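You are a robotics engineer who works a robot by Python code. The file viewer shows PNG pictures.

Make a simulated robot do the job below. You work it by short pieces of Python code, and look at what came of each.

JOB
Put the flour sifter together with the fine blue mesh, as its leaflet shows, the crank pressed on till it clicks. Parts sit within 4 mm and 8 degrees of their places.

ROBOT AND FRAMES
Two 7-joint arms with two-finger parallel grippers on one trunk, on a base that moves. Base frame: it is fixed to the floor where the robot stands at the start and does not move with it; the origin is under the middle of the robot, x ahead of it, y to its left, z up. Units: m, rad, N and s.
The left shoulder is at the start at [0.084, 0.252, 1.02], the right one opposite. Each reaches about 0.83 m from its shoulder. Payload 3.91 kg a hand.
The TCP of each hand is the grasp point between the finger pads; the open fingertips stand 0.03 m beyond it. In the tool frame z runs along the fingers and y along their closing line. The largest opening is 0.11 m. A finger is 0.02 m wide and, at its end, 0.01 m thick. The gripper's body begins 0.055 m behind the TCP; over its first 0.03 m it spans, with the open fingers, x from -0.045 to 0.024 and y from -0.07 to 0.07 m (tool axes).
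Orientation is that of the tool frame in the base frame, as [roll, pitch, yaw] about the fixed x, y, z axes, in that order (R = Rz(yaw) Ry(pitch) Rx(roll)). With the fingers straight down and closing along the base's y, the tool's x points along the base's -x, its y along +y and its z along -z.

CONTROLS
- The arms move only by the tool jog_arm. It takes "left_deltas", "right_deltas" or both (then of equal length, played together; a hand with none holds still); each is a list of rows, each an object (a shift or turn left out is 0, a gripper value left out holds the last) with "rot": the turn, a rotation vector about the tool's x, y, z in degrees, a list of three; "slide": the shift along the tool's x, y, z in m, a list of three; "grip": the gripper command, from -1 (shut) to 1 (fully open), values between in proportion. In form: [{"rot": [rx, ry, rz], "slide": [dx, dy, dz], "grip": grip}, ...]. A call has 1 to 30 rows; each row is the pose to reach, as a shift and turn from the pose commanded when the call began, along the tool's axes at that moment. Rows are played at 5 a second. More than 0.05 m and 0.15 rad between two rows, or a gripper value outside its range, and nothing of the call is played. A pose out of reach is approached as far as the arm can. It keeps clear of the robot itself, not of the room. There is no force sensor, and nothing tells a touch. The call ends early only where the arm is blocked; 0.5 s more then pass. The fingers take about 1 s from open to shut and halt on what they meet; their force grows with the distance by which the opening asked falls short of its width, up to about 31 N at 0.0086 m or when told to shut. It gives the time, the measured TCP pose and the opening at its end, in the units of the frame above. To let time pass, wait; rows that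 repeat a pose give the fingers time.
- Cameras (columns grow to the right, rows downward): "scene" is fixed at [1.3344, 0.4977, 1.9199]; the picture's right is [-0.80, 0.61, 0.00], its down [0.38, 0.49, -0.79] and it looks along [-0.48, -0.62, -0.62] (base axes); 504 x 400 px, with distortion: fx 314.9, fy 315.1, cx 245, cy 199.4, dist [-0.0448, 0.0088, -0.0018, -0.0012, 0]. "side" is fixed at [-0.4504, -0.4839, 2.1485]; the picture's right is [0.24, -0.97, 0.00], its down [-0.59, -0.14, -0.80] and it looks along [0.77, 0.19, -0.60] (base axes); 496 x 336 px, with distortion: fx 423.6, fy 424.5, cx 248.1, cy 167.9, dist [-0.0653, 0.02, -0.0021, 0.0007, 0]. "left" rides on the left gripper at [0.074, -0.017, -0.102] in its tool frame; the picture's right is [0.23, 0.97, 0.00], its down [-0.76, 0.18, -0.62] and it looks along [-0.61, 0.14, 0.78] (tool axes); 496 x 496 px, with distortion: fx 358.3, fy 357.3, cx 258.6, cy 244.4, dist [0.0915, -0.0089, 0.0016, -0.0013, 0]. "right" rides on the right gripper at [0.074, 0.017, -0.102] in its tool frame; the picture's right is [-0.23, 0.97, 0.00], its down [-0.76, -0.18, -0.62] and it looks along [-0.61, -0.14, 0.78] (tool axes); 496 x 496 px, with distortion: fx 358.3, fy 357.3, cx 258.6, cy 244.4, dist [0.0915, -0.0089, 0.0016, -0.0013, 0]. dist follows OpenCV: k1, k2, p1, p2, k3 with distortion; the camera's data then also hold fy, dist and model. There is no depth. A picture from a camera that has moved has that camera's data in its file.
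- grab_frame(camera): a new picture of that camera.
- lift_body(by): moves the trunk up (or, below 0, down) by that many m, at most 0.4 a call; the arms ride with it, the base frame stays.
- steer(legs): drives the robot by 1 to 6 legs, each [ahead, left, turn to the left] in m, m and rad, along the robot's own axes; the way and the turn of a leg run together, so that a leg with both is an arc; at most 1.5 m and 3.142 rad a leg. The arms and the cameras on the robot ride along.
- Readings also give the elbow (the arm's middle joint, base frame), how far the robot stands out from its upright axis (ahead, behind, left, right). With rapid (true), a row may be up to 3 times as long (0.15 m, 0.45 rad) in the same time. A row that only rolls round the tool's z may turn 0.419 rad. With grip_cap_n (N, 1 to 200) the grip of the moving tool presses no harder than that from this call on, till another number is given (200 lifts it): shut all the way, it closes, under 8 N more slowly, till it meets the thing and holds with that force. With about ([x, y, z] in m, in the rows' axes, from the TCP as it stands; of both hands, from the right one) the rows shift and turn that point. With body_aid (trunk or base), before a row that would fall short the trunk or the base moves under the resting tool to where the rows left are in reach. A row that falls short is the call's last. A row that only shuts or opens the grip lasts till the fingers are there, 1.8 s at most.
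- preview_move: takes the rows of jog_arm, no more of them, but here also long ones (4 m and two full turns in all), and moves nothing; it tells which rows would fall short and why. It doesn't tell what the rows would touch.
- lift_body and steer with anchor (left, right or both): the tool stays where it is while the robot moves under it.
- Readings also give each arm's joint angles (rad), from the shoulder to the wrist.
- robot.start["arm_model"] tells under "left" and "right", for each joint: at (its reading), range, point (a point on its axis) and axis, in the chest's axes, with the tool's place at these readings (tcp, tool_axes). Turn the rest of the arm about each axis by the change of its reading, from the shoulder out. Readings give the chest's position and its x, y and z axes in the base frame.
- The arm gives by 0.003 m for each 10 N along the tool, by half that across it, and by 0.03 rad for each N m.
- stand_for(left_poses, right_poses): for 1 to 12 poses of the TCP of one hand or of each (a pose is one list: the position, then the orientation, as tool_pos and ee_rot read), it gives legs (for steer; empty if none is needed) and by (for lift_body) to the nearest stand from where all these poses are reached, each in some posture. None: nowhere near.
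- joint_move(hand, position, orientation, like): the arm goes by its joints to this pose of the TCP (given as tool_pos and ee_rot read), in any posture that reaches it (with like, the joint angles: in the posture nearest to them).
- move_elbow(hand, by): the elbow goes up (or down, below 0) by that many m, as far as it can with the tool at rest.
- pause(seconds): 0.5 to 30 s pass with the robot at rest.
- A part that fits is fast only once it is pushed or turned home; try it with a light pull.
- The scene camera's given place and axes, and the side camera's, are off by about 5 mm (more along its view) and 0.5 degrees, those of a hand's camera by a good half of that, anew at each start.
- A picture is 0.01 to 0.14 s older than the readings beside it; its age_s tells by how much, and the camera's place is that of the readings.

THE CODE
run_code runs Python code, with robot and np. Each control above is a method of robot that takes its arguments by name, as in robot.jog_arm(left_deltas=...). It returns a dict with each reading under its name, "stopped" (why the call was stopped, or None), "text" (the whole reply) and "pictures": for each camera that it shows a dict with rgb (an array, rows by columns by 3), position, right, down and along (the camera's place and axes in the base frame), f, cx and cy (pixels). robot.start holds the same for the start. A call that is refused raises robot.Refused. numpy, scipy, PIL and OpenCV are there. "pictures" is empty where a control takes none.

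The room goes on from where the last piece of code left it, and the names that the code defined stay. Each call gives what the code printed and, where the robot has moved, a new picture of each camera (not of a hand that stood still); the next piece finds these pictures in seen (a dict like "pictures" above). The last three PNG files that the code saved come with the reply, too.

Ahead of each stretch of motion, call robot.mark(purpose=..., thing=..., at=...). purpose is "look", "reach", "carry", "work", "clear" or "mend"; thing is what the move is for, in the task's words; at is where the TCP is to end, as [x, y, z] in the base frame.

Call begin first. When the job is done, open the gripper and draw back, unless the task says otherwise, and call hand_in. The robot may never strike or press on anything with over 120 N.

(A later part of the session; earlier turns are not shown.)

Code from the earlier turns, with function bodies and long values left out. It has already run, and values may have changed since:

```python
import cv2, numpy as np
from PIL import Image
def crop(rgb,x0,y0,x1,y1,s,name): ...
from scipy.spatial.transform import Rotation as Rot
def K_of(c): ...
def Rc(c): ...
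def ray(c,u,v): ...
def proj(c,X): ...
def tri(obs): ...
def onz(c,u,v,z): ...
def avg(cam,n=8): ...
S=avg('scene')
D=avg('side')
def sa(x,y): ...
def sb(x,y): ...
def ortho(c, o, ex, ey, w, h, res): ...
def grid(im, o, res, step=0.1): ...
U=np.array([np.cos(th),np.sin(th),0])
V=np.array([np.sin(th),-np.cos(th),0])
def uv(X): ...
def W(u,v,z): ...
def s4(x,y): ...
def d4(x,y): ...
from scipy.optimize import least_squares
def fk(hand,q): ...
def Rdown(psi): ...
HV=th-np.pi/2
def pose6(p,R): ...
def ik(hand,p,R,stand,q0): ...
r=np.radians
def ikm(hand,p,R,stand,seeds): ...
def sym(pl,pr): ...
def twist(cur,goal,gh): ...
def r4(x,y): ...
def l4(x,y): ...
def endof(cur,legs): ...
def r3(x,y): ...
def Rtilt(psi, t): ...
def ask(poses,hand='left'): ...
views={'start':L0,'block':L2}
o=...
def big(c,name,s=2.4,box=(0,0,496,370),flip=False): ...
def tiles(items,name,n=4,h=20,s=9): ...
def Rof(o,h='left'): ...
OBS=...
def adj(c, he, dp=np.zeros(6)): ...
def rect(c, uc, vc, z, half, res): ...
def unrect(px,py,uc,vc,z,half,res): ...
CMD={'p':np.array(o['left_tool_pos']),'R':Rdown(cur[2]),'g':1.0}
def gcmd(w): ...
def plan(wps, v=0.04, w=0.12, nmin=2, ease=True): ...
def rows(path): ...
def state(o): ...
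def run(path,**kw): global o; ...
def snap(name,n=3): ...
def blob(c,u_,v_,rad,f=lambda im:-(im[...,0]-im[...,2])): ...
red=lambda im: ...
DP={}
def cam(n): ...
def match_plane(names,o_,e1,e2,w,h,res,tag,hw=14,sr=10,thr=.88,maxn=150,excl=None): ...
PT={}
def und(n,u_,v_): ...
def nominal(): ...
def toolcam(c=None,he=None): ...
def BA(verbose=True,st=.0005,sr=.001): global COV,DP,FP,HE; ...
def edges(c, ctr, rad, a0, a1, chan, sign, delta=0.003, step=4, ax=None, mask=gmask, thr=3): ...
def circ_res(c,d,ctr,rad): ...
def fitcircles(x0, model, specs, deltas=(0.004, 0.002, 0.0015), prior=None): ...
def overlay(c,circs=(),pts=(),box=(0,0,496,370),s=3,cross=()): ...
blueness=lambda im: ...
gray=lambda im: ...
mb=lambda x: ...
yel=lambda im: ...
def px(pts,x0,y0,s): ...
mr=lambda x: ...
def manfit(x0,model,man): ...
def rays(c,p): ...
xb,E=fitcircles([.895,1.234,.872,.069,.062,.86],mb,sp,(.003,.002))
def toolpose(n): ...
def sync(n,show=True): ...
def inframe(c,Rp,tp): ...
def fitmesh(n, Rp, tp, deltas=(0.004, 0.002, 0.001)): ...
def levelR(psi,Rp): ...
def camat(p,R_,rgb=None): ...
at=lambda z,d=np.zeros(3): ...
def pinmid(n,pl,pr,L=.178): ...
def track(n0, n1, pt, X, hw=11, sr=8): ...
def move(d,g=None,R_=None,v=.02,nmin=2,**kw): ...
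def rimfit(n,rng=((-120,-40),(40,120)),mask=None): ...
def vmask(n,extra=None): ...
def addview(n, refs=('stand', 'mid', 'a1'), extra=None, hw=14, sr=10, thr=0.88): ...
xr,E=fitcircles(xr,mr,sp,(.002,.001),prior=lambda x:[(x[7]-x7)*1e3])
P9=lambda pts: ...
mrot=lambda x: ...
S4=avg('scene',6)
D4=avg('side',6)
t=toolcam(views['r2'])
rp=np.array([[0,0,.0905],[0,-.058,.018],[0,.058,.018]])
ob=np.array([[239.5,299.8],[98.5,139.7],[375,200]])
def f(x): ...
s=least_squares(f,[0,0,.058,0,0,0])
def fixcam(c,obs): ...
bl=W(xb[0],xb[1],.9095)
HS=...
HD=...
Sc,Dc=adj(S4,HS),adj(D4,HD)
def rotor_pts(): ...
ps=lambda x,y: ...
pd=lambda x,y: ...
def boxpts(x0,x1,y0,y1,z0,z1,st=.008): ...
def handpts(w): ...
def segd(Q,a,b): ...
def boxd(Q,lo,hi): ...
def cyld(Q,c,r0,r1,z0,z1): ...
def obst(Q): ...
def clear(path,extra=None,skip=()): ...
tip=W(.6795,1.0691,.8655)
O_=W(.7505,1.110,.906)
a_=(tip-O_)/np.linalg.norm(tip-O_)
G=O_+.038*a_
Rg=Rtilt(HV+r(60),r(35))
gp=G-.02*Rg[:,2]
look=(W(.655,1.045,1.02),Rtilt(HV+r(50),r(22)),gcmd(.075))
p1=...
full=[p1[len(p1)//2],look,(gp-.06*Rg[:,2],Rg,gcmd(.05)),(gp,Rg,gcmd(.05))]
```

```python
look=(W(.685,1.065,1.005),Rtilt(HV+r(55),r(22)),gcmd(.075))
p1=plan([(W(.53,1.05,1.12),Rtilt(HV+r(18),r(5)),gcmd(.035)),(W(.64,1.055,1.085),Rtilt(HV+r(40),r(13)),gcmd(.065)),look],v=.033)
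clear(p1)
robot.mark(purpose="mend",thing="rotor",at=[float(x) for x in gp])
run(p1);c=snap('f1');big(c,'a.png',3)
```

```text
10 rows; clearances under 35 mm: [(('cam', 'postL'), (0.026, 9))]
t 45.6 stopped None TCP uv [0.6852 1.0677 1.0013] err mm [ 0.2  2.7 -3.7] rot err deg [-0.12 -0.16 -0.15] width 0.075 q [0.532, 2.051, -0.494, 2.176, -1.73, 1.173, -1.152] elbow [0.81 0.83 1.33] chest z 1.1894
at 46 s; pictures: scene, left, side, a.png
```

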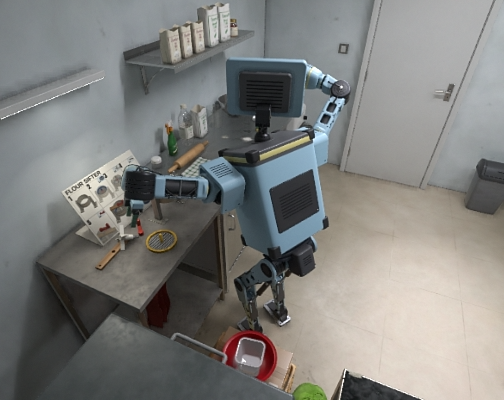

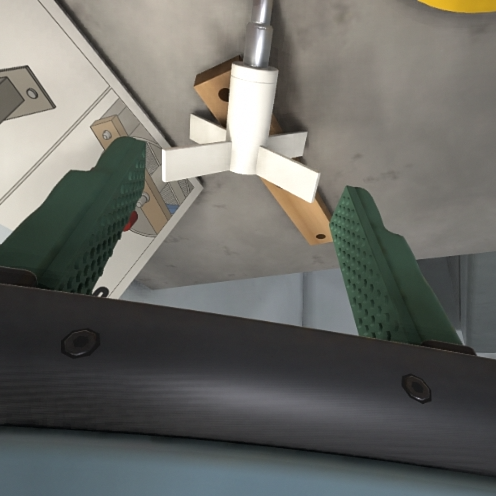

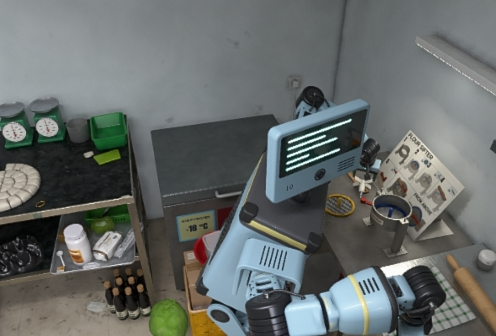

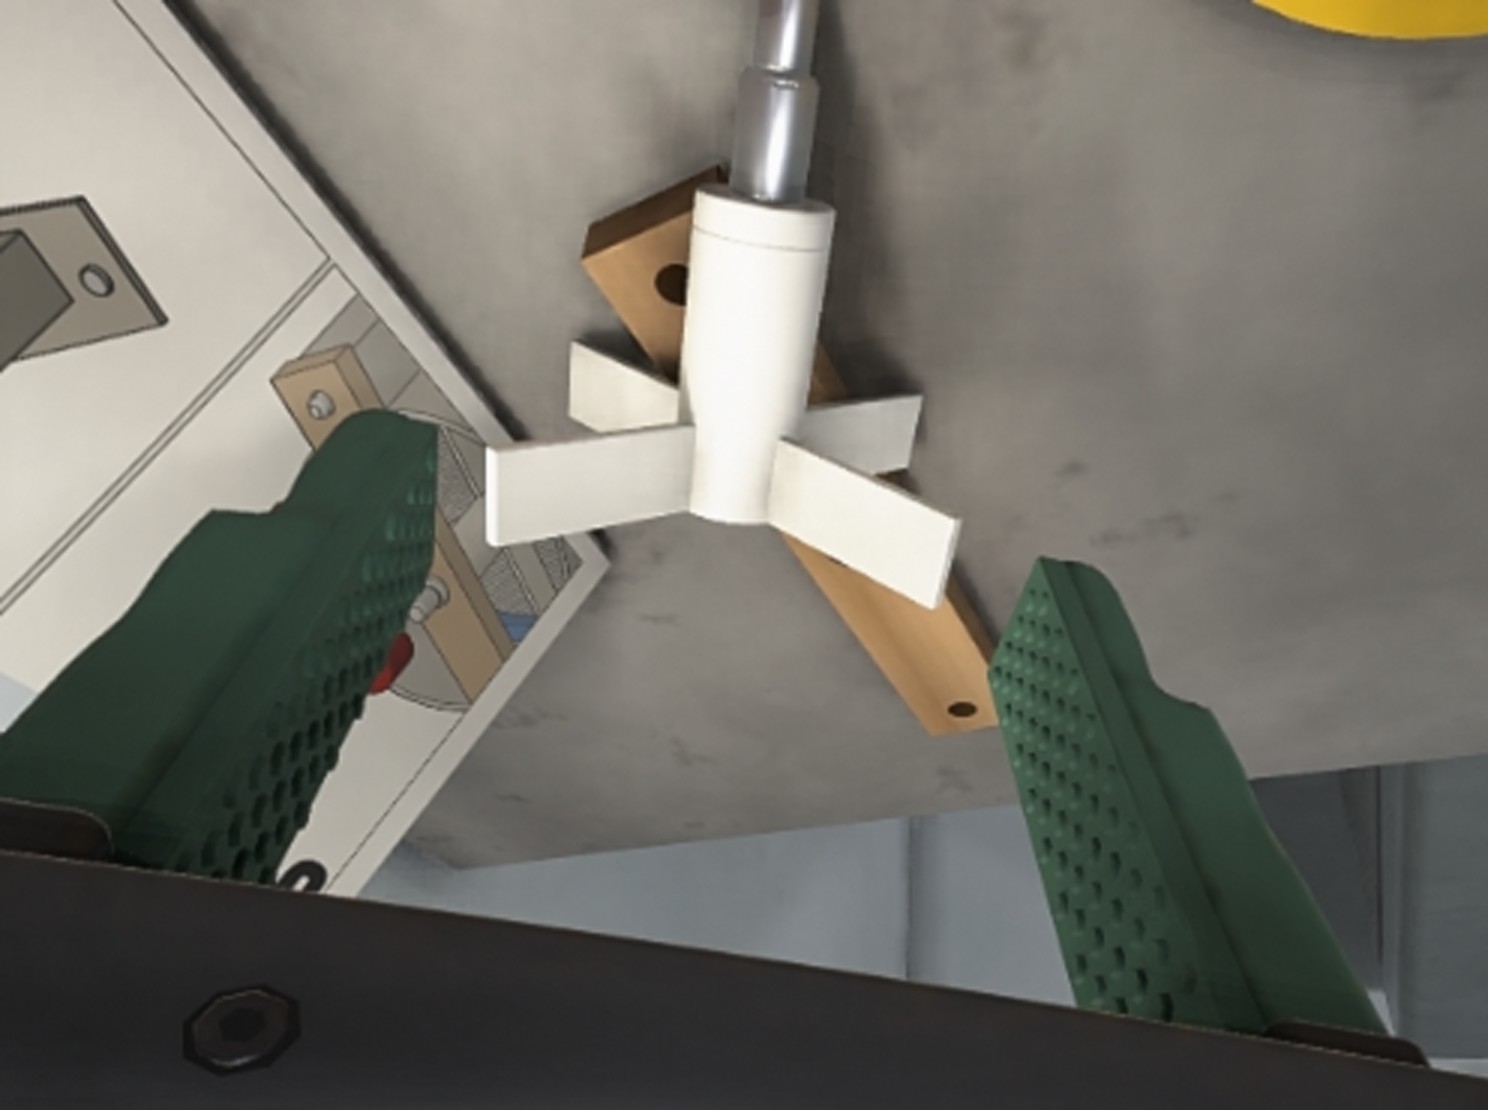

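```python
addview('f1',refs=('a1','r0','mid'),extra=[[[155,110],[325,110],[325,210],[155,210]]]);OBS['BL'].append(('f1',203.0,187.2));BA(False);print(DP['f1']*1e3)
c=cam('f1');P3=lambda pts:px(pts,0,0,3)
ob=P3([(492,448),(493,545),(957,520),(938,607),(574,342),(571,417),(921,396),(908,467)])
def rpose(x):
    h=W(np.cos(x[3]),np.sin(x[3]),0);a=h*np.cos(x[4])+np.array([0,0,np.sin(x[4])]);n=np.array([0,0,1.])-a*a[2];n/=np.linalg.norm(n)
    return W(*x[:3]),a,Rot.from_rotvec(a*x[5]).apply(n),Rot.from_rotvec(a*x[5]).apply(np.cross(a,n))
def rpts(x):
    O,a,n,cc=rpose(x);sg=np.sign(cc@V);k=.058/2**.5
    return np.array([O+a*s_+k*(i*n+j*sg*cc) for i,j in((1,1),(1,-1),(-1,1),(-1,-1)) for s_ in(.018,x[6])])
def f(x):
    O,a,n,cc=rpose(x);Q=rpts(x)
    def axd(p):
        oo,d=ray(c,*p);m=np.cross(d,a);return abs((O-oo)@m)/np.linalg.norm(m)
    sil=[(axd(p)-rr)/.0002 for p,rr in zip(P3([(691,230),(832,240),(680,370),(812,370),(734,130),(813,130),(757,20),(814,20)]),[.0128]*4+[.007]*2+[.005]*2)]
    return np.r_[(proj(c,Q)-ob).ravel()/.6,sil,(Q[[4,6],2]-.861)/.001,((O+a*.0895)[2]-.864)/.001]
s=least_squares(f,[.7505,1.11,.906,r(210),r(-26),0,.002],x_scale=1e-3);xf=s.x;print(xf[:3],np.degrees(xf[3:6]),xf[6],s.fun.round(1))
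O_,a_,n_,c_=rpose(xf);print(uv(O_+.0905*a_),uv(a_))
Image.fromarray(overlay(c,cross=list(rpts(xf))+[O_+.059*a_,O_+.038*a_,PT['h1'],PT['h2']],box=(130,0,370,260),s=4)).save('a.png')
Rrot=np.c_[(n_+c_)/2**.5,np.cross(a_,(n_+c_)/2**.5),a_]
rotor_model=np.vstack([boxpts(-.058,.058,-.0015,.0015,.001,.018,.004),boxpts(-.0015,.0015,-.058,.058,.001,.018,.004),np.array([[rr*np.cos(t),rr*np.sin(t),z] for z in np.arange(0,.091,.003) for rr in[.0128 if z<.059 else .007] for t in np.arange(0,6.28,.5)])])
def rotor_d(X,O,R_):
    Q=(X-O)@R_;return np.min([boxd(Q,[-.058,-.0015,0],[.058,.0015,.018]),boxd(Q,[-.0015,-.058,0],[.0015,.058,.018]),cyld(Q,[0,0],0,.0128,0,.059),cyld(Q,[0,0],0,.007,0,.0905)],0)
def clear_rotor(path,O,R_): print('to rotor',[round(min(rotor_d(q@Rr_.T+p,O,R_).min() for q in handpts((g+1)/2*.11).values()),3) for p,Rr_,g in path])
yaw=np.arctan2(-a_@U,-a_@V);print('yaw',np.degrees(yaw))
Rg=Rtilt(HV+yaw,r(35));G=O_+.039*a_;gp=G-.016*Rg[:,2];hh=-W(np.sin(yaw),np.cos(yaw),0)
p2=plan([(gp+.022*hh+[0,0,.055],Rtilt(HV+yaw,r(29)),gcmd(.05)),(gp-.02*Rg[:,2],Rg,gcmd(.042)),(gp,Rg,gcmd(.042))],v=.018,w=.06)
print(uv(G),uv(gp));clear(p2);clear_rotor(p2,O_,Rrot)
```

```text
f1 leaflet points 5
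[-0.1166 -0.093  -0.2713  0.2611  0.0729 -0.1961]
[0.7496 1.1079 0.9063] [209.033  -28.0541   0.1238] 0.0006019911270139113 [-1.4  1.1 -1.3  0.   1.2 -1.  -0.2  0.1  1.1  0.3  1.6  0.1 -1.  -0.7
 -2.  -0.6  1.8  1.8  1.6  1.4 -0.1 -0.3 -0.7 -1.6  0.8  0.6  0.3]
[0.6798 1.0692 0.8638] [-0.7716 -0.4283 -0.4703]
yaw 60.96699452988693
[0.7195 1.0912 0.888 ] [0.7115 1.0868 0.9011]
7 rows; clearances under 35 mm: [(('finger', 'bar'), (0.0, 6)), (('cam', 'postL'), (0.002, 3)), (('finger', 'table'), (0.011, 6)), (('wrist', 'postL'), (0.013, 5)), (('cam', 'rim'), (0.022, 3)), (('body', 'postL'), (0.025, 3)), (('body', 'crank'), (0.032, 6))]
to rotor [np.float64(0.038), np.float64(0.024), np.float64(0.009), np.float64(0.009), np.float64(0.012), np.float64(0.008), np.float64(0.008)]
at 46 s; pictures: a.png
```

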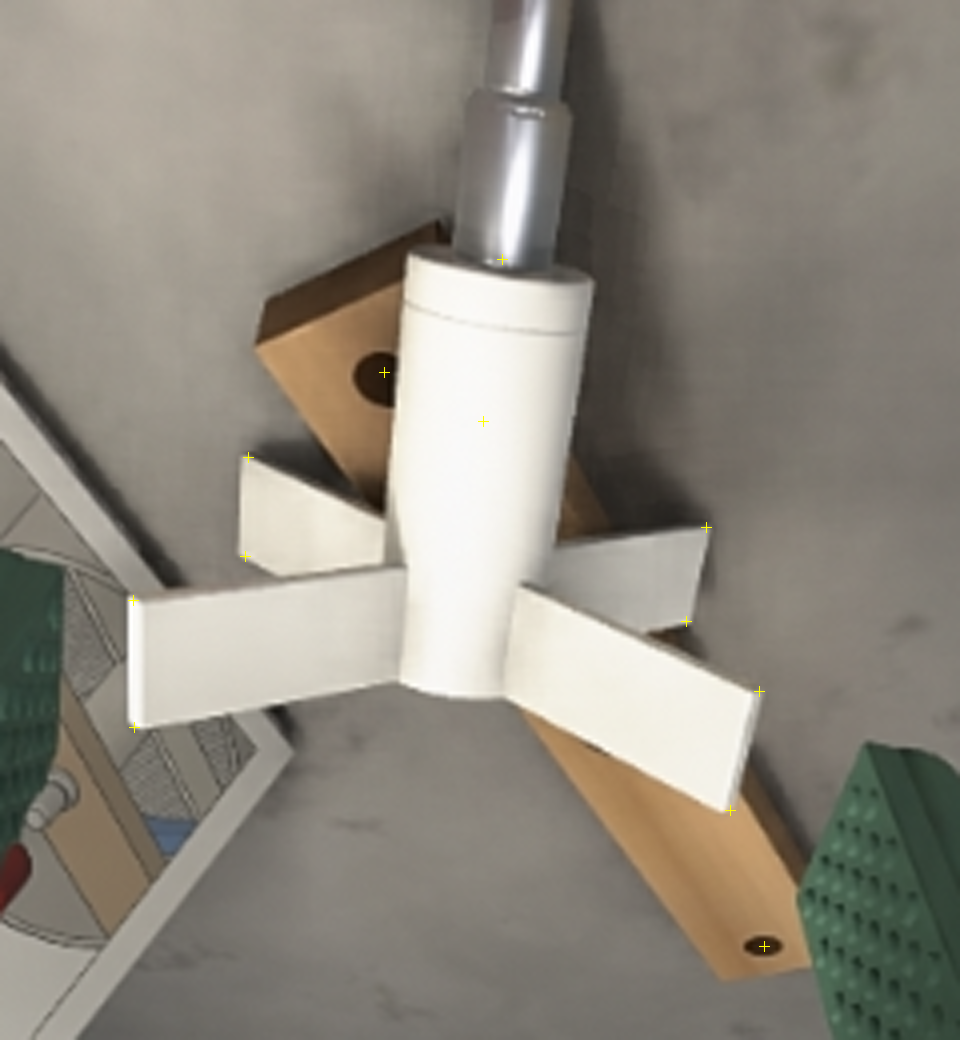

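```python
sync('f1')
Rg=Rtilt(HV+yaw,r(27));G=O_+.036*a_;gp=G-.020*Rg[:,2]
p2=plan([(gp+.02*hh+[0,0,.05],Rtilt(HV+yaw,r(24)),gcmd(.05)),(gp-.013*Rg[:,2],Rg,gcmd(.042))],v=.02,w=.06)
clear(p2+[(gp,Rg,gcmd(.042))]);clear_rotor(p2+[(gp,Rg,gcmd(.042))],O_,Rrot)
robot.mark(purpose="mend",thing="rotor",at=[float(x) for x in gp])
run(p2);c=snap('f2');c=cam('f2')
Image.fromarray(overlay(c,cross=list(rpts(xf))+[O_+.059*a_,G])).save('a.png')
p,R_=toolpose('f2');print('G in tool',R_.T@(G-p))
```

```text
cam-vs-reading mm [ 0.5 -0.9  0.7] deg [ 0.01 -0.09 -0.02]
6 rows; clearances under 35 mm: [(('cam', 'postL'), (0.003, 2)), (('finger', 'bar'), (0.004, 5)), (('finger', 'table'), (0.016, 5)), (('cam', 'rim'), (0.032, 2))]
to rotor [np.float64(0.032), np.float64(0.014), np.float64(0.005), np.float64(0.004), np.float64(0.005), np.float64(0.005)]
t 47.1 stopped None TCP uv [0.7068 1.0862 0.9185] err mm [-2.   1.  -0.3] rot err deg [0.25 0.25 0.26] width 0.0416 q [0.276, 1.831, -0.393, 2.058, -2.018, 1.246, -0.962] elbow [0.82 0.86 1.25] chest z 1.1894
G in tool [-0.0008  0.0023  0.033 ]
at 47 s; pictures: scene, left, side, a.png
```

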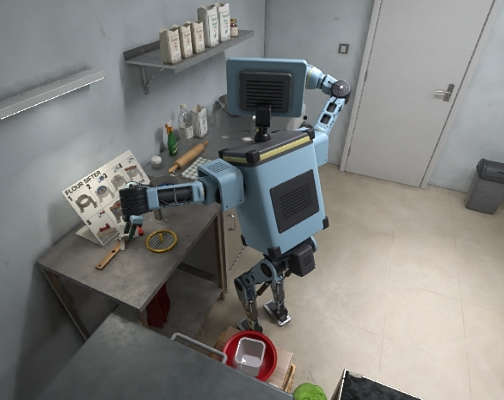

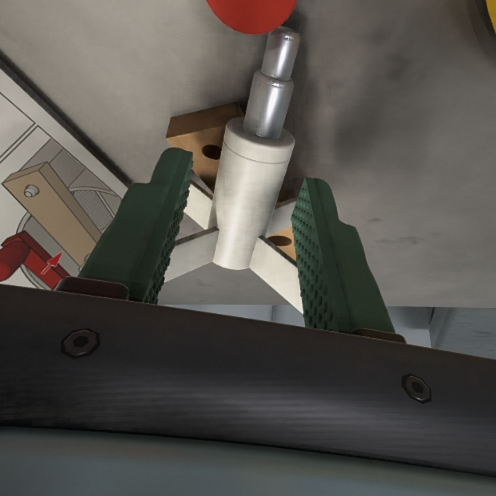

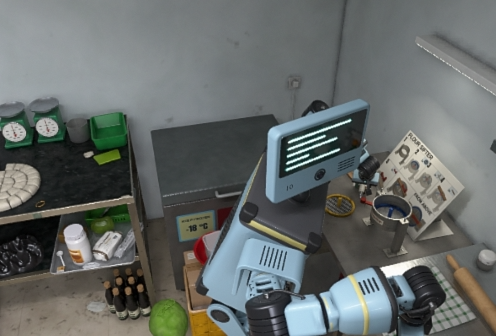

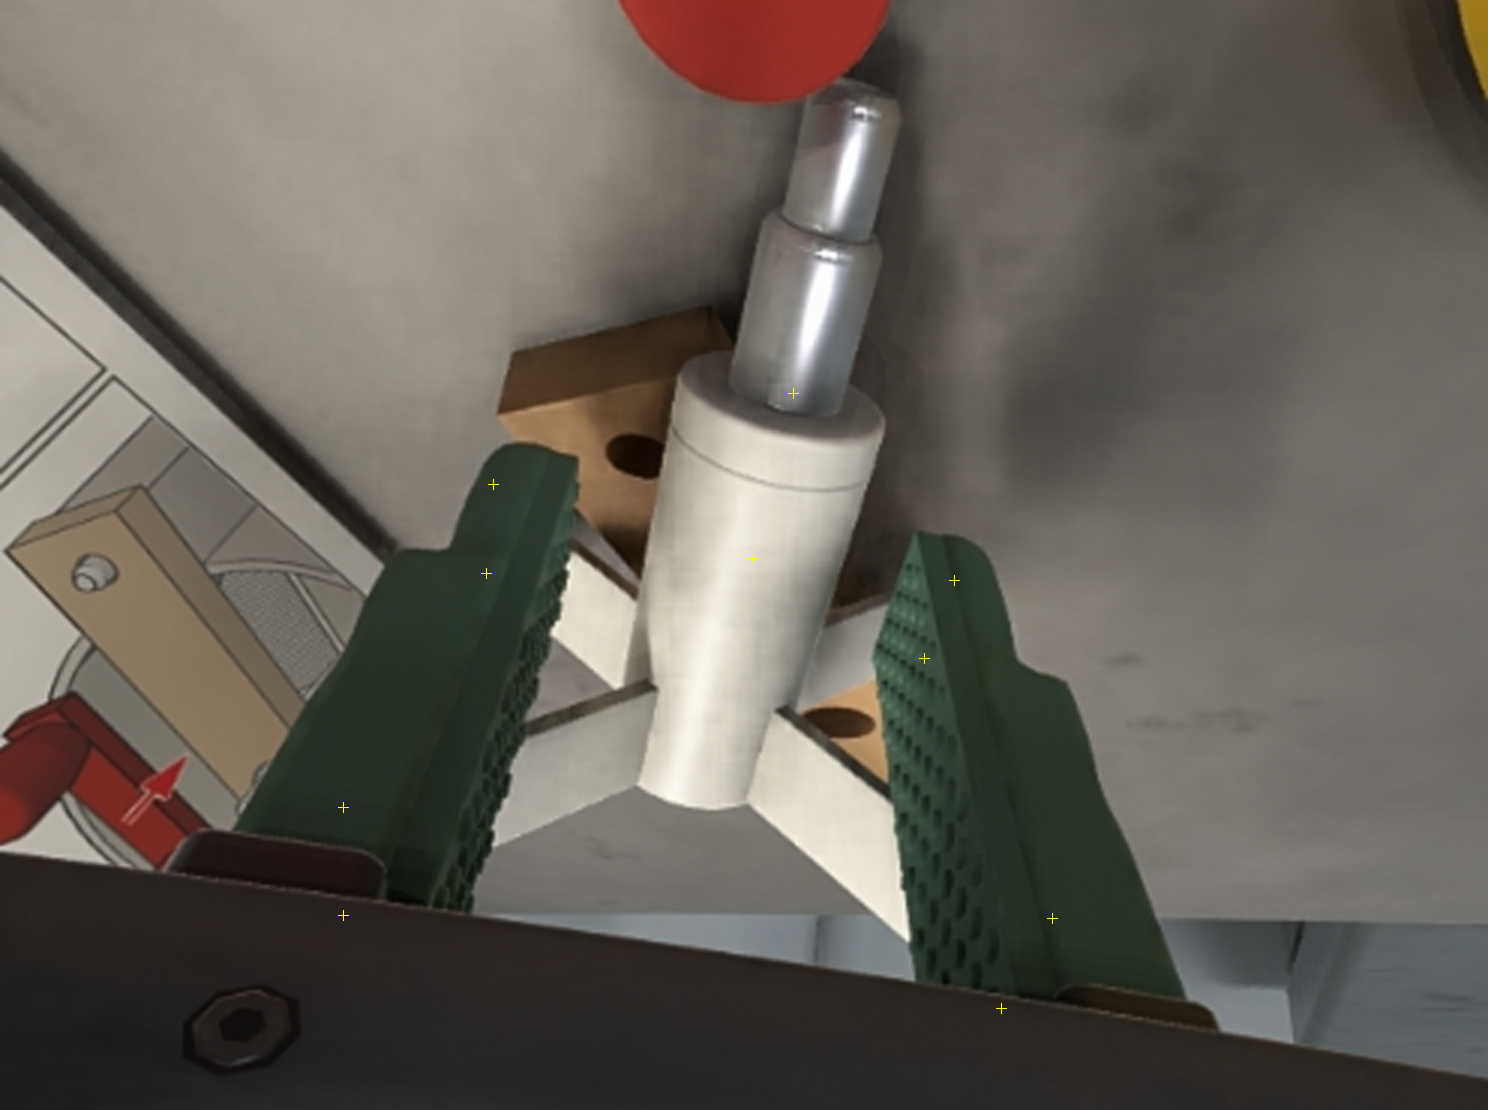

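```python
sync('f2');g1=CMD['p']+CMD['R']@[-.0008,.001,.013];R0c=CMD['R']
robot.mark(purpose="mend",thing="rotor",at=[float(x) for x in g1])
run([((CMD['p']+g1)/2,R0c,gcmd(.04)),(g1,R0c,gcmd(.036)),(g1,R0c,-1.),(g1,R0c,-1.)],grip_cap_n=14)
snap('f3')
if o['left_gripper_width']>.02:
    pth=plan([(g1+[0,0,.035]-.006*hh,R0c,-1.)],v=.015);clear(pth);run(pth);snap('f4')
    Image.fromarray(np.hstack([overlay(cam(n),box=(60,0,430,350),s=2) for n in('f3','f4')])).save('a.png')
```

```text
cam-vs-reading mm [ 0.1  0.8 -0. ] deg [-0.1  -0.05 -0.16]
t 48.9 stopped None TCP uv [0.7154 1.0894 0.9093] err mm [2.1 0.1 2. ] rot err deg [-0.04 -0.02  0.03] width 0.0248 q [0.265, 1.817, -0.41, 2.032, -2.04, 1.22, -0.97] elbow [0.82 0.86 1.24] chest z 1.1894
3 rows; clearances under 35 mm: [(('finger', 'bar'), (0.015, 0)), (('cam', 'postL'), (0.016, 0)), (('finger', 'table'), (0.027, 0))]
t 50.0 stopped None TCP uv [0.72   1.0896 0.9431] err mm [ 1.5 -2.6  0.8] rot err deg [-0.03 -0.15 -0.11] width 0.0248 q [0.347, 1.925, -0.461, 2.053, -1.932, 1.187, -1.011] elbow [0.81 0.85 1.28] chest z 1.1894
at 50 s; pictures: scene, left, side, a.png
```

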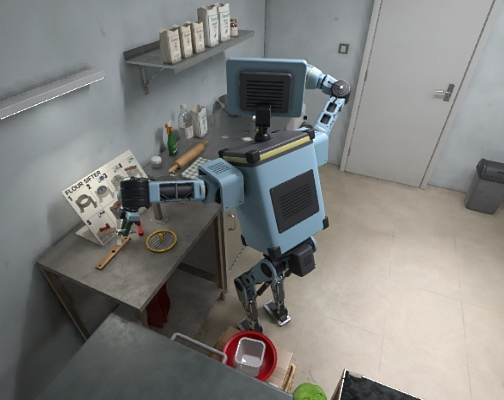

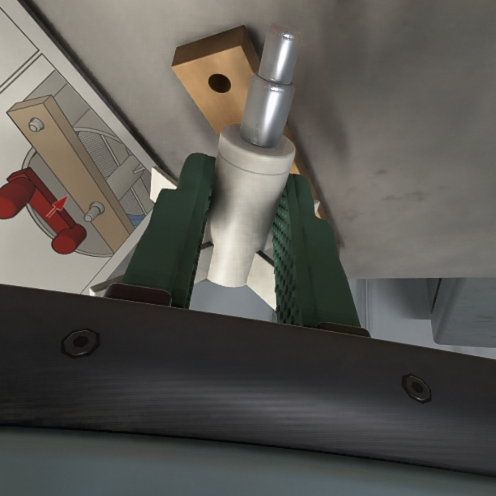

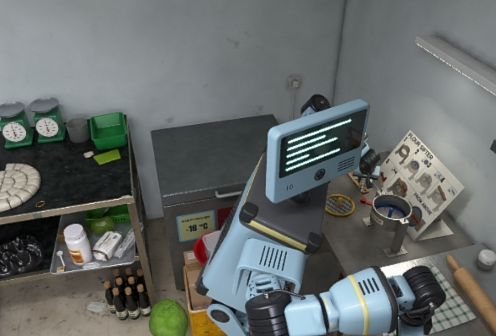

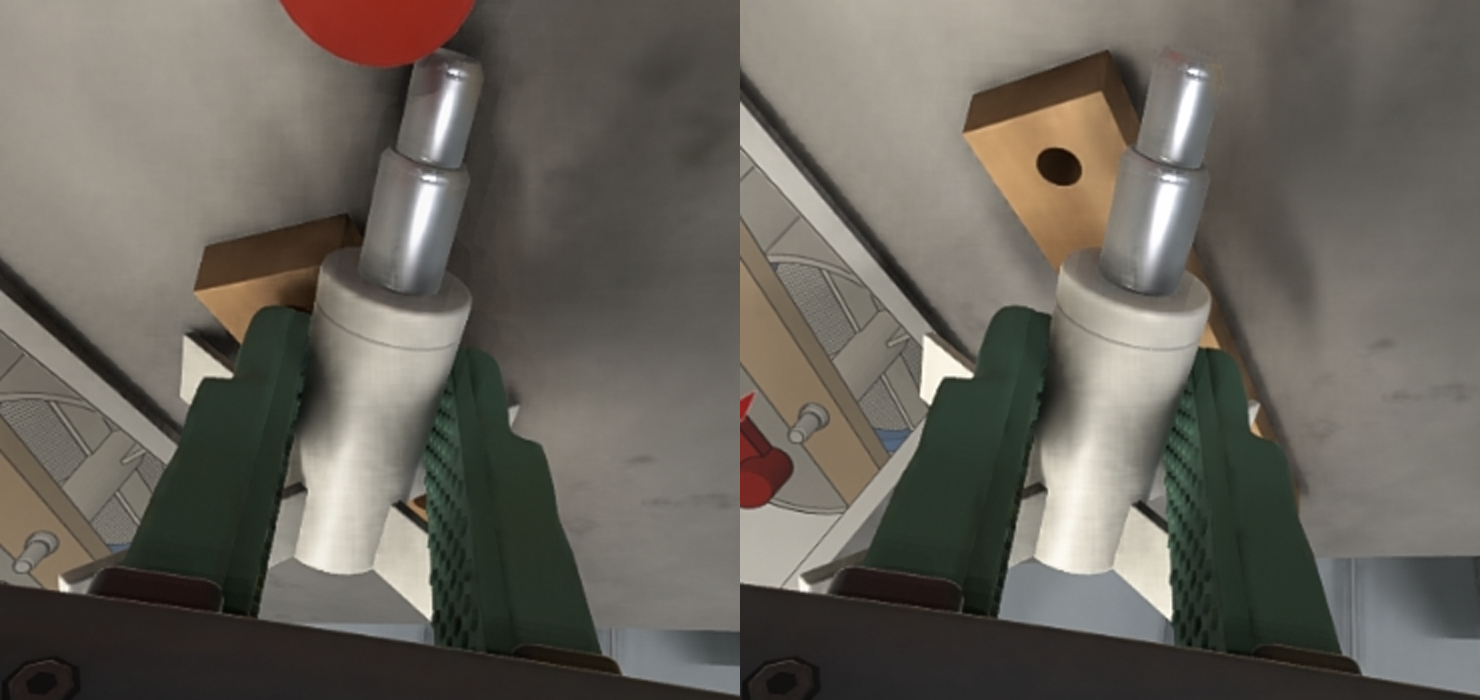

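```python
p,R_=toolpose('f3');Rt=R_.T@Rrot;tt_=R_.T@(O_-p);tt_-=np.array([0,1,0])*(tt_+.036*Rt[:,2])[1];print('G in tool',tt_+.036*Rt[:,2],Rt[:,2])
part=rotor_model@Rt.T+tt_
sync('f4')
def setdown(psi,tilt,u_,v_):
    Rf=Rtilt(HV+r(psi),r(tilt))@Rot.from_euler('z',np.pi).as_matrix();q=part@Rf.T
    pf=W(u_,v_,0)-Rf@(tt_+.036*Rt[:,2]);pf[2]=.8603-q[:,2].min();return pf,Rf
def carry_path(pf,Rf):
    Rh=Rot.from_matrix(CMD['R'].T@Rf).as_rotvec();Rs=lambda s:CMD['R']@Rot.from_rotvec(Rh*s).as_matrix();p0=CMD['p']
    mix=lambda s,z:np.r_[(p0*(1-s)+pf*s)[:2],z]
    return plan([(mix(.18,.985),Rs(.12),-1.),(mix(.6,.99),Rs(.5),-1.),(mix(.95,.96),Rs(.9),-1.),(pf+[0,0,.012],Rf,-1.)],v=.022,w=.105)
for psi,u_,v_ in[(-70,.87,.94),(-55,.87,.94),(-40,.87,.93)]:
    pf,Rf=setdown(psi,80,u_,v_);pth=carry_path(pf,Rf);print(psi,uv(pf),np.degrees(np.arccos((Rf@Rt[:,2])[2])),robot.preview_move(left_deltas=rows(pth+[(pf,Rf,-1.)]))['text'][:300]);clear(pth+[(pf,Rf,-1.)],part)
    print('  then vertical',robot.preview_move(left_deltas=rows([pth[i] for i in(5,10,15,-1)]+[(pf+[0,0,.1],Rdown(HV+r(psi+180)),0.),(W(u_,v_,.92),Rdown(HV+r(psi+180)),0.),(W(.443,1.066,1.13),Rdown(HV+r(psi+135)),0.),(W(.443,1.066,1.02),Rdown(HV+r(psi+135)),0.)]))['text'][:300])
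```

```text
G in tool [ 0.0017 -0.      0.0209] [ 0.9999 -0.0001  0.0167]
cam-vs-reading mm [-0.1  0.5  1.7] deg [ 0.04  0.   -0.02]
-70 [0.8896 0.9328 0.9046] 10.954143867119235 every row is in reach
21 rows; clearances under 35 mm: [(('part', 'table'), (0.0, 20)), (('body', 'table'), (0.01, 20)), (('finger', 'table'), (0.03, 20)), (('body', 'freezer'), (0.03, 20)), (('cam', 'postL'), (0.034, 0))]
  then vertical every row is in reach
-55 [0.8871 0.928  0.9046] 10.954143867119235 every row is in reach
22 rows; clearances under 35 mm: [(('part', 'table'), (0.0, 21)), (('body', 'table'), (0.01, 21)), (('wrist', 'table'), (0.024, 21)), (('wrist', 'freezer'), (0.026, 21)), (('body', 'freezer'), (0.027, 21)), (('finger', 'table'), (0.03, 21)), (('cam', 'postL'), (0.034, 0))]
  then vertical every row is in reach
-40 [0.8834 0.914  0.9046] 10.954143867119235 every row is in reach
23 rows; clearances under 35 mm: [(('part', 'table'), (0.0, 22)), (('body', 'table'), (0.01, 22)), (('wrist', 'table'), (0.019, 22)), (('wrist', 'freezer'), (0.023, 22)), (('body', 'freezer'), (0.028, 22)), (('finger', 'table'), (0.03, 22)), (('cam', 'postL'), (0.033, 0))]
  then vertical every row is in reach
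at 50 s; pictures: scene, side
```

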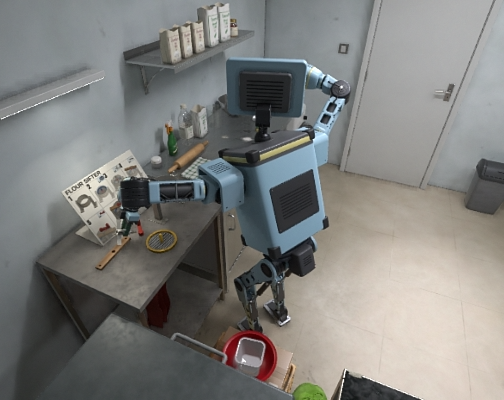

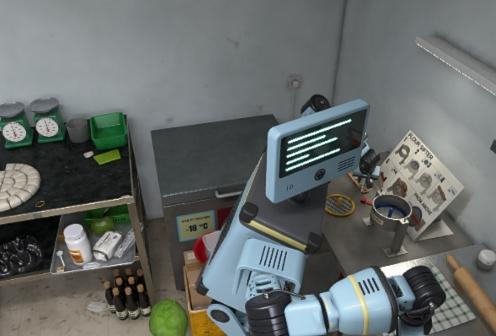

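```python
pf,Rf=setdown(-66,80,.87,.94)
Rh=Rot.from_matrix(CMD['R'].T@Rf).as_rotvec();Rs=lambda s:CMD['R']@Rot.from_rotvec(Rh*s).as_matrix();p0=CMD['p'].copy()
mix=lambda s,z:np.r_[(p0*(1-s)+pf*s)[:2],z]
pth=plan([(mix(.18,.985),Rs(.12),-1.),(mix(.6,.99),Rs(.5),-1.),(mix(.95,.96),Rs(.9),-1.),(pf+[0,0,.03],Rf,-1.)],v=.022,w=.105);clear(pth,part)
robot.mark(purpose="mend",thing="rotor",at=[float(x) for x in pf])
run(pth);c=snap('f5');big(c,'a.png',2.5)
crop(avg('scene',3)['rgb'],80,200,240,330,7,'b.png')
```

```text
20 rows; clearances under 35 mm: [(('part', 'table'), (0.03, 19)), (('cam', 'postL'), (0.034, 0))]
t 54.4 stopped None TCP uv [0.8873 0.9313 0.9324] err mm [-1.8 -0.2 -2.2] rot err deg [-0.06  0.23 -0.02] width 0.0248 q [2.037, 2.108, -2.396, 1.061, 0.077, 1.676, -2.281] elbow [0.88 0.68 1.14] chest z 1.1894
at 54 s; pictures: scene, left, side, a.png, b.png
```

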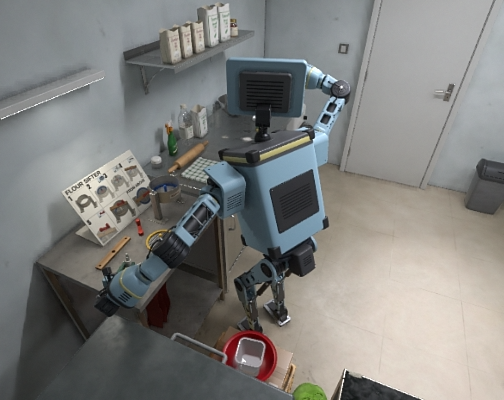

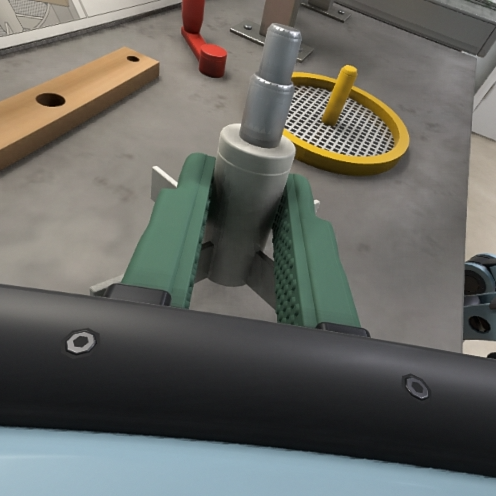

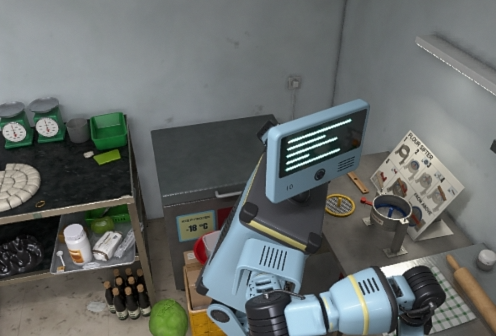

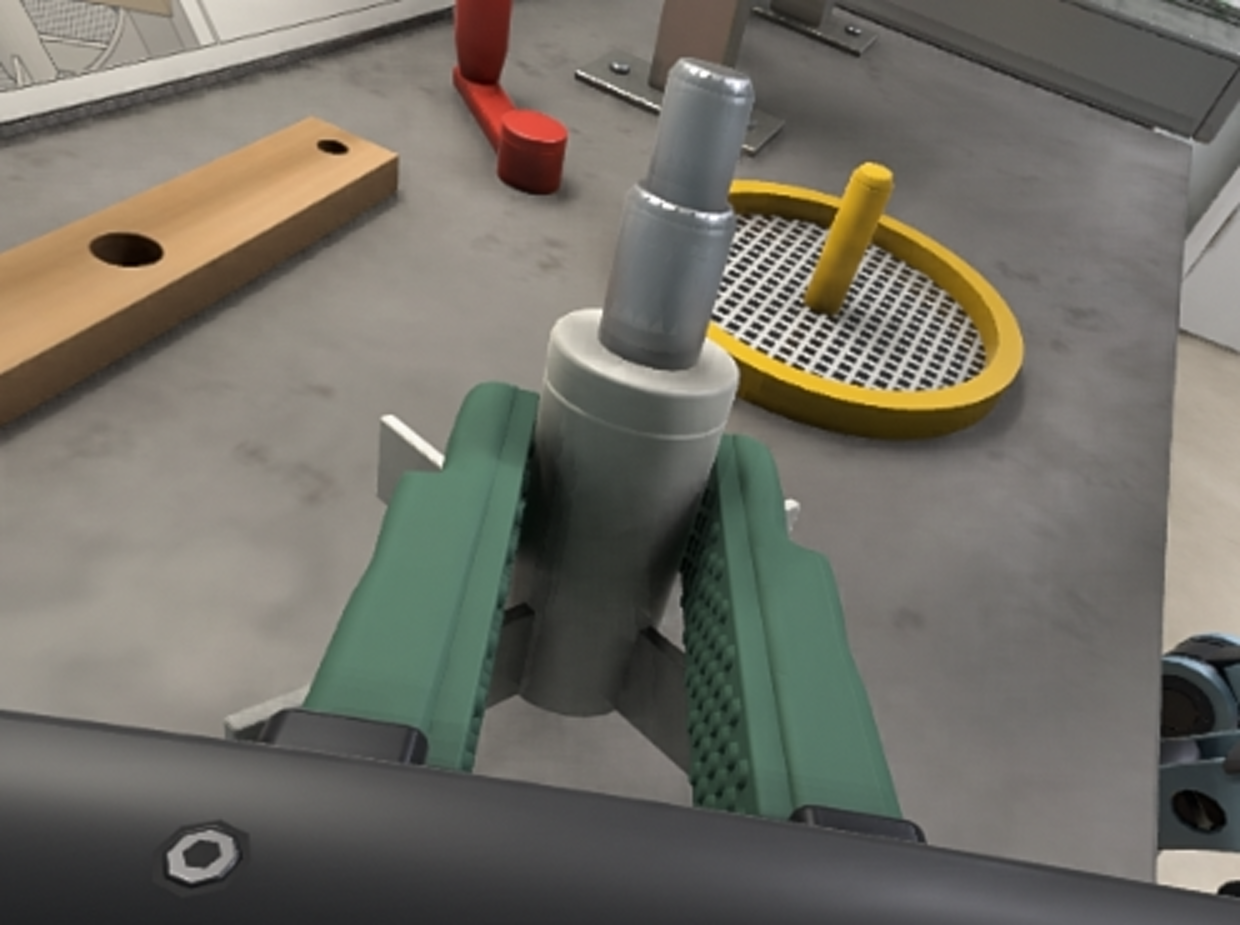

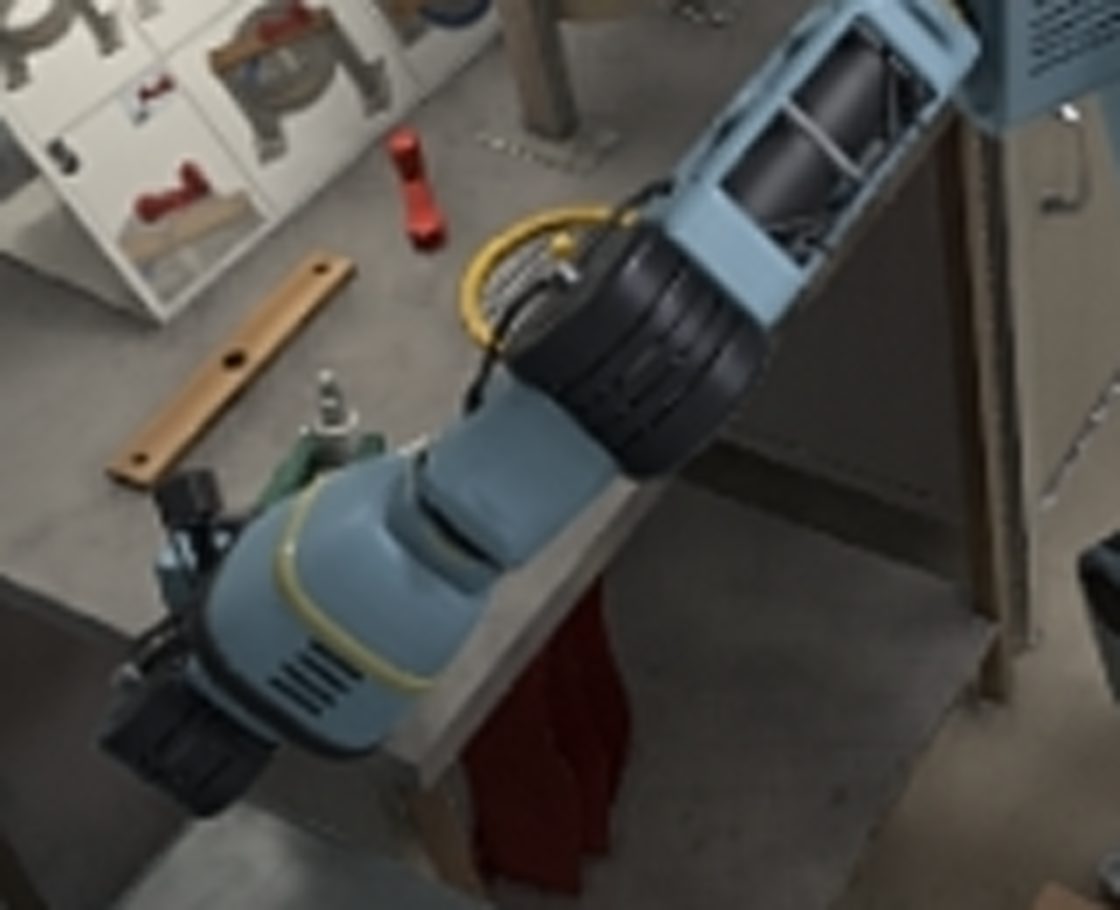

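```python
c=views['f5'];cc=cam('f5')
tiles([(c,*proj(cc,PT[k])[0],k) for k in('hub','yel','boltL','hm','h2')],'a.png',n=5,h=16,s=9)
```

```text
at 54 s; pictures: a.png
```

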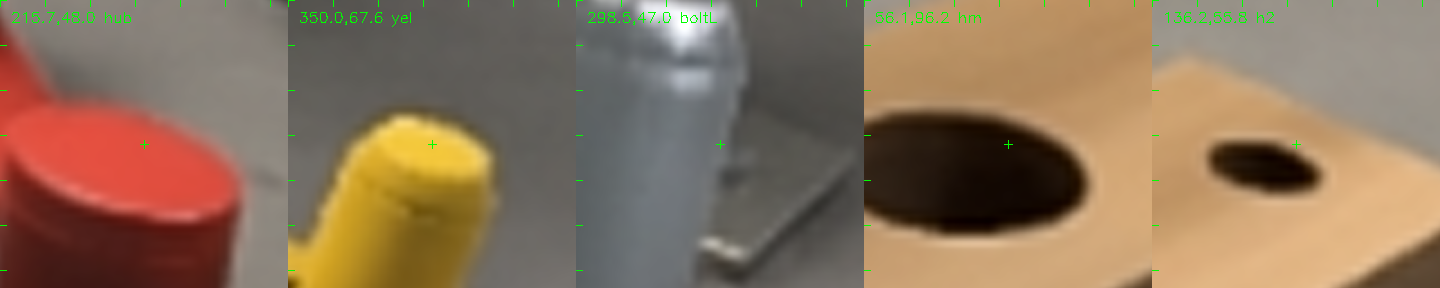

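```python
sync('f5');R0c=CMD['R'];g1=np.r_[CMD['p'][:2],pf[2]-.0025]
robot.mark(purpose="mend",thing="rotor",at=[float(x) for x in g1])
run(plan([(g1,R0c,-1.)],v=.009));snap('f6',1)
if not o['stopped']:
    run([(g1,R0c,gcmd(.045)),(g1,R0c,gcmd(.055))]);snap('f7')
Image.fromarray(np.hstack([overlay(cam(n),box=(60,0,430,350),s=2) for n in('f6','f7')])).save('a.png')
```

```text
cam-vs-reading mm [ 2.   0.8 -0.7] deg [-0.04  0.02 -0.03]
t 55.7 stopped None TCP uv [0.8874 0.9328 0.906 ] err mm [-1.8  0.6  3.9] rot err deg [-0.06 -0.29 -0.04] width 0.0249 q [2.264, 2.121, -2.519, 0.948, -0.035, 1.705, -2.257] elbow [0.87 0.69 1.12] chest z 1.1933
t 56.4 stopped None TCP uv [0.8872 0.9317 0.9027] err mm [-2.  -0.5  0.6] rot err deg [ 0.05 -0.15  0.08] width 0.0549 q [2.264, 2.121, -2.519, 0.948, -0.037, 1.702, -2.258] elbow [0.87 0.69 1.11] chest z 1.1916
at 56 s; pictures: scene, left, side, a.png
```

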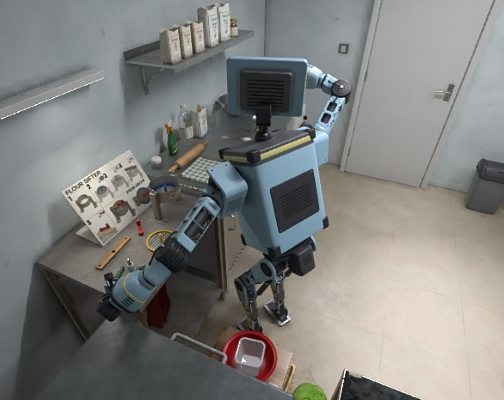

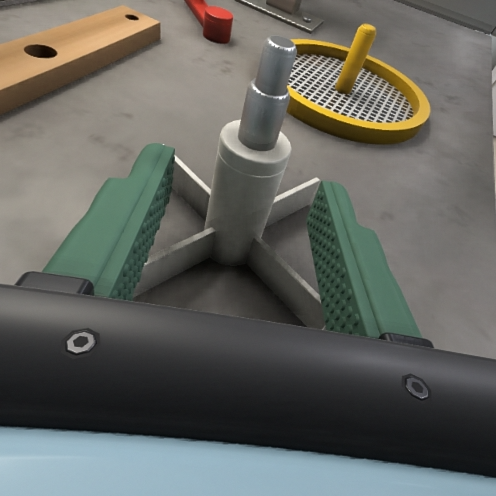

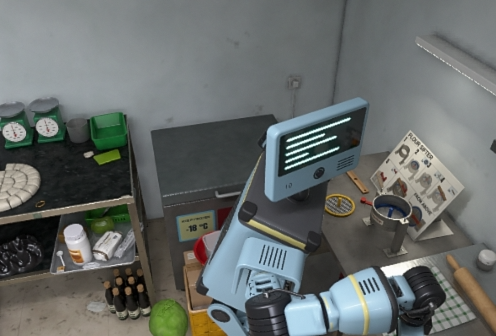

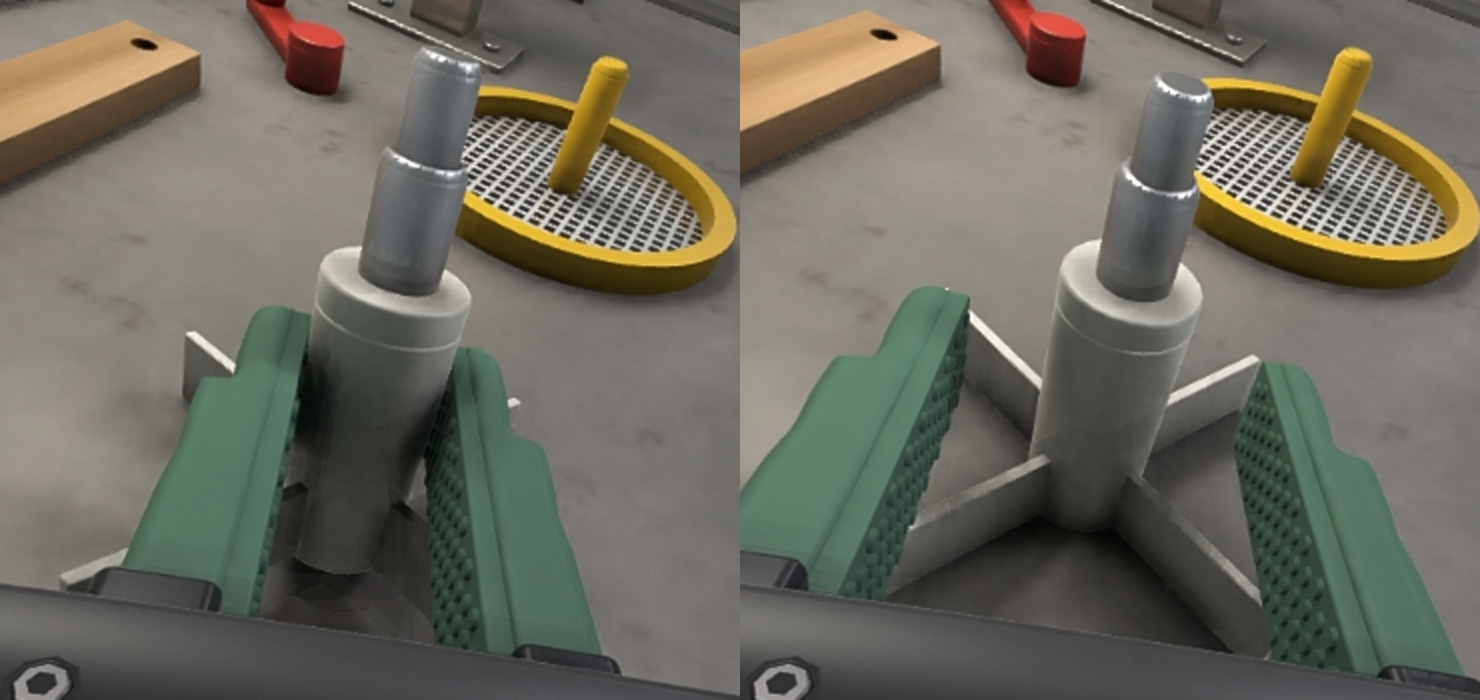

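```python
c=cam('f7');P2=lambda pts:px([(x-740,y) for x,y in pts],60,0,2)
hubp=P2([(1060,265),(1075,247),(1202,280),(1190,305),(1140,312),(1090,300)]);basep=P2([(1045,515),(1075,529),(1105,526)]);tipp=P2([(1182,84)])[0];blp=P2([(1256,357),(946,290)])
def f(x):
    dz=x[3];X=W(x[0],x[1],dz);b=[X+[0,0,.878]+.058*W(np.sin(x[2]+k*np.pi/2),np.cos(x[2]+k*np.pi/2),0) for k in(0,1)]
    return np.r_[circ_res(c,rays(c,hubp),X+[0,0,.919],.0128)/.0006,circ_res(c,rays(c,basep),X+[0,0,.860],.0128)/.0006,(proj(c,X+[0,0,.9505])[0]-tipp)/.7,(proj(c,b)-blp).ravel()/1.,dz/.002]
s=least_squares(f,[.875,.937,r(-111),0],x_scale=1e-3);xs=s.x;print(xs,np.degrees(xs[2]),s.fun.round(1))
sync('f7');AX=W(xs[0],xs[1],0);byaw=xs[2]
Rrot=np.c_[W(np.sin(byaw),np.cos(byaw),0),np.cross([0,0,1],W(np.sin(byaw),np.cos(byaw),0)),[0,0,1]];O_=AX+[0,0,.860]
psi=byaw+r(45);Rz=Rot.from_euler('z',np.pi).as_matrix();Rq=lambda t:Rtilt(HV+psi,r(t))@Rz
back=-W(np.sin(psi),np.cos(psi),0);g5=gcmd(.055)
pth=plan([(AX+.008*back+[0,0,.914],Rq(60),g5),(AX+.002*back+[0,0,.921],Rq(30),g5),(AX+[0,0,.921],Rq(0),gcmd(.048))],w=.115)
clear(pth);clear_rotor(pth,O_,Rrot);print(robot.preview_move(left_deltas=rows(pth))['text'])
```

```text
[ 0.8591  0.9459 -1.9434 -0.0006] -111.35091070323222 [ 0.9 -1.5  0.5 -1.6 -2.8  0.2  0.3  1.   0.4 -0.  -0.3  0.4 -0.3 -0.4
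 -1.2 -0.3]
cam-vs-reading mm [1.6 0.9 0.2] deg [ 0.01  0.04 -0.12]
13 rows; clearances under 35 mm: [(('body', 'table'), (0.016, 0)), (('finger', 'table'), (0.029, 0))]
to rotor [np.float64(0.014), np.float64(0.015), np.float64(0.015), np.float64(0.015), np.float64(0.015), np.float64(0.015), np.float64(0.015), np.float64(0.015), np.float64(0.014), np.float64(0.013), np.float64(0.012), np.float64(0.012), np.float64(0.011)]
every row is in reach
at 56 s; pictures: scene, side
```

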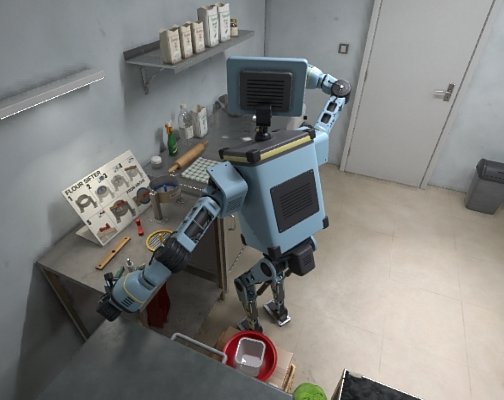

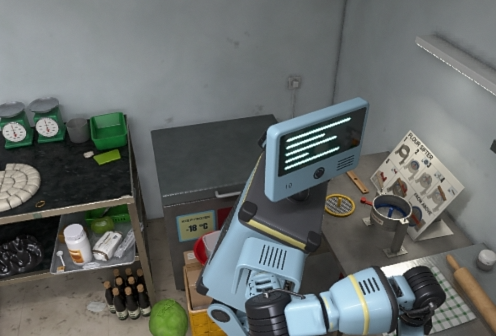

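```python
robot.mark(purpose="mend",thing="rotor",at=[float(x) for x in AX+[0,0,.918]])
run(pth);snap('g1');c=cam('g1')
bt=[O_+Rrot@[.058*np.cos(k*np.pi/2),.058*np.sin(k*np.pi/2),.018] for k in range(4)]
Image.fromarray(overlay(c,[(AX+[0,0,.919],.0128)],cross=bt+[AX+[0,0,.9505]])).save('a.png');print(proj(c,bt),proj(c,AX+[0,0,.9505]))
```

```text
t 59.6 stopped None TCP uv [0.8587 0.9451 0.9209] err mm [-0.3 -0.9 -0.1] rot err deg [ 0.08 -0.04 -0.15] width 0.049 q [0.737, 2.238, -1.379, 1.93, -0.993, 0.607, -1.229] elbow [0.82 0.76 1.35] chest z 1.188
[[376.1382  94.3341]
 [147.0915  34.7846]
 [142.5927 229.5794]
 [306.6709 258.5145]] [[236.3408 296.6276]]
at 60 s; pictures: scene, left, side, a.png
```

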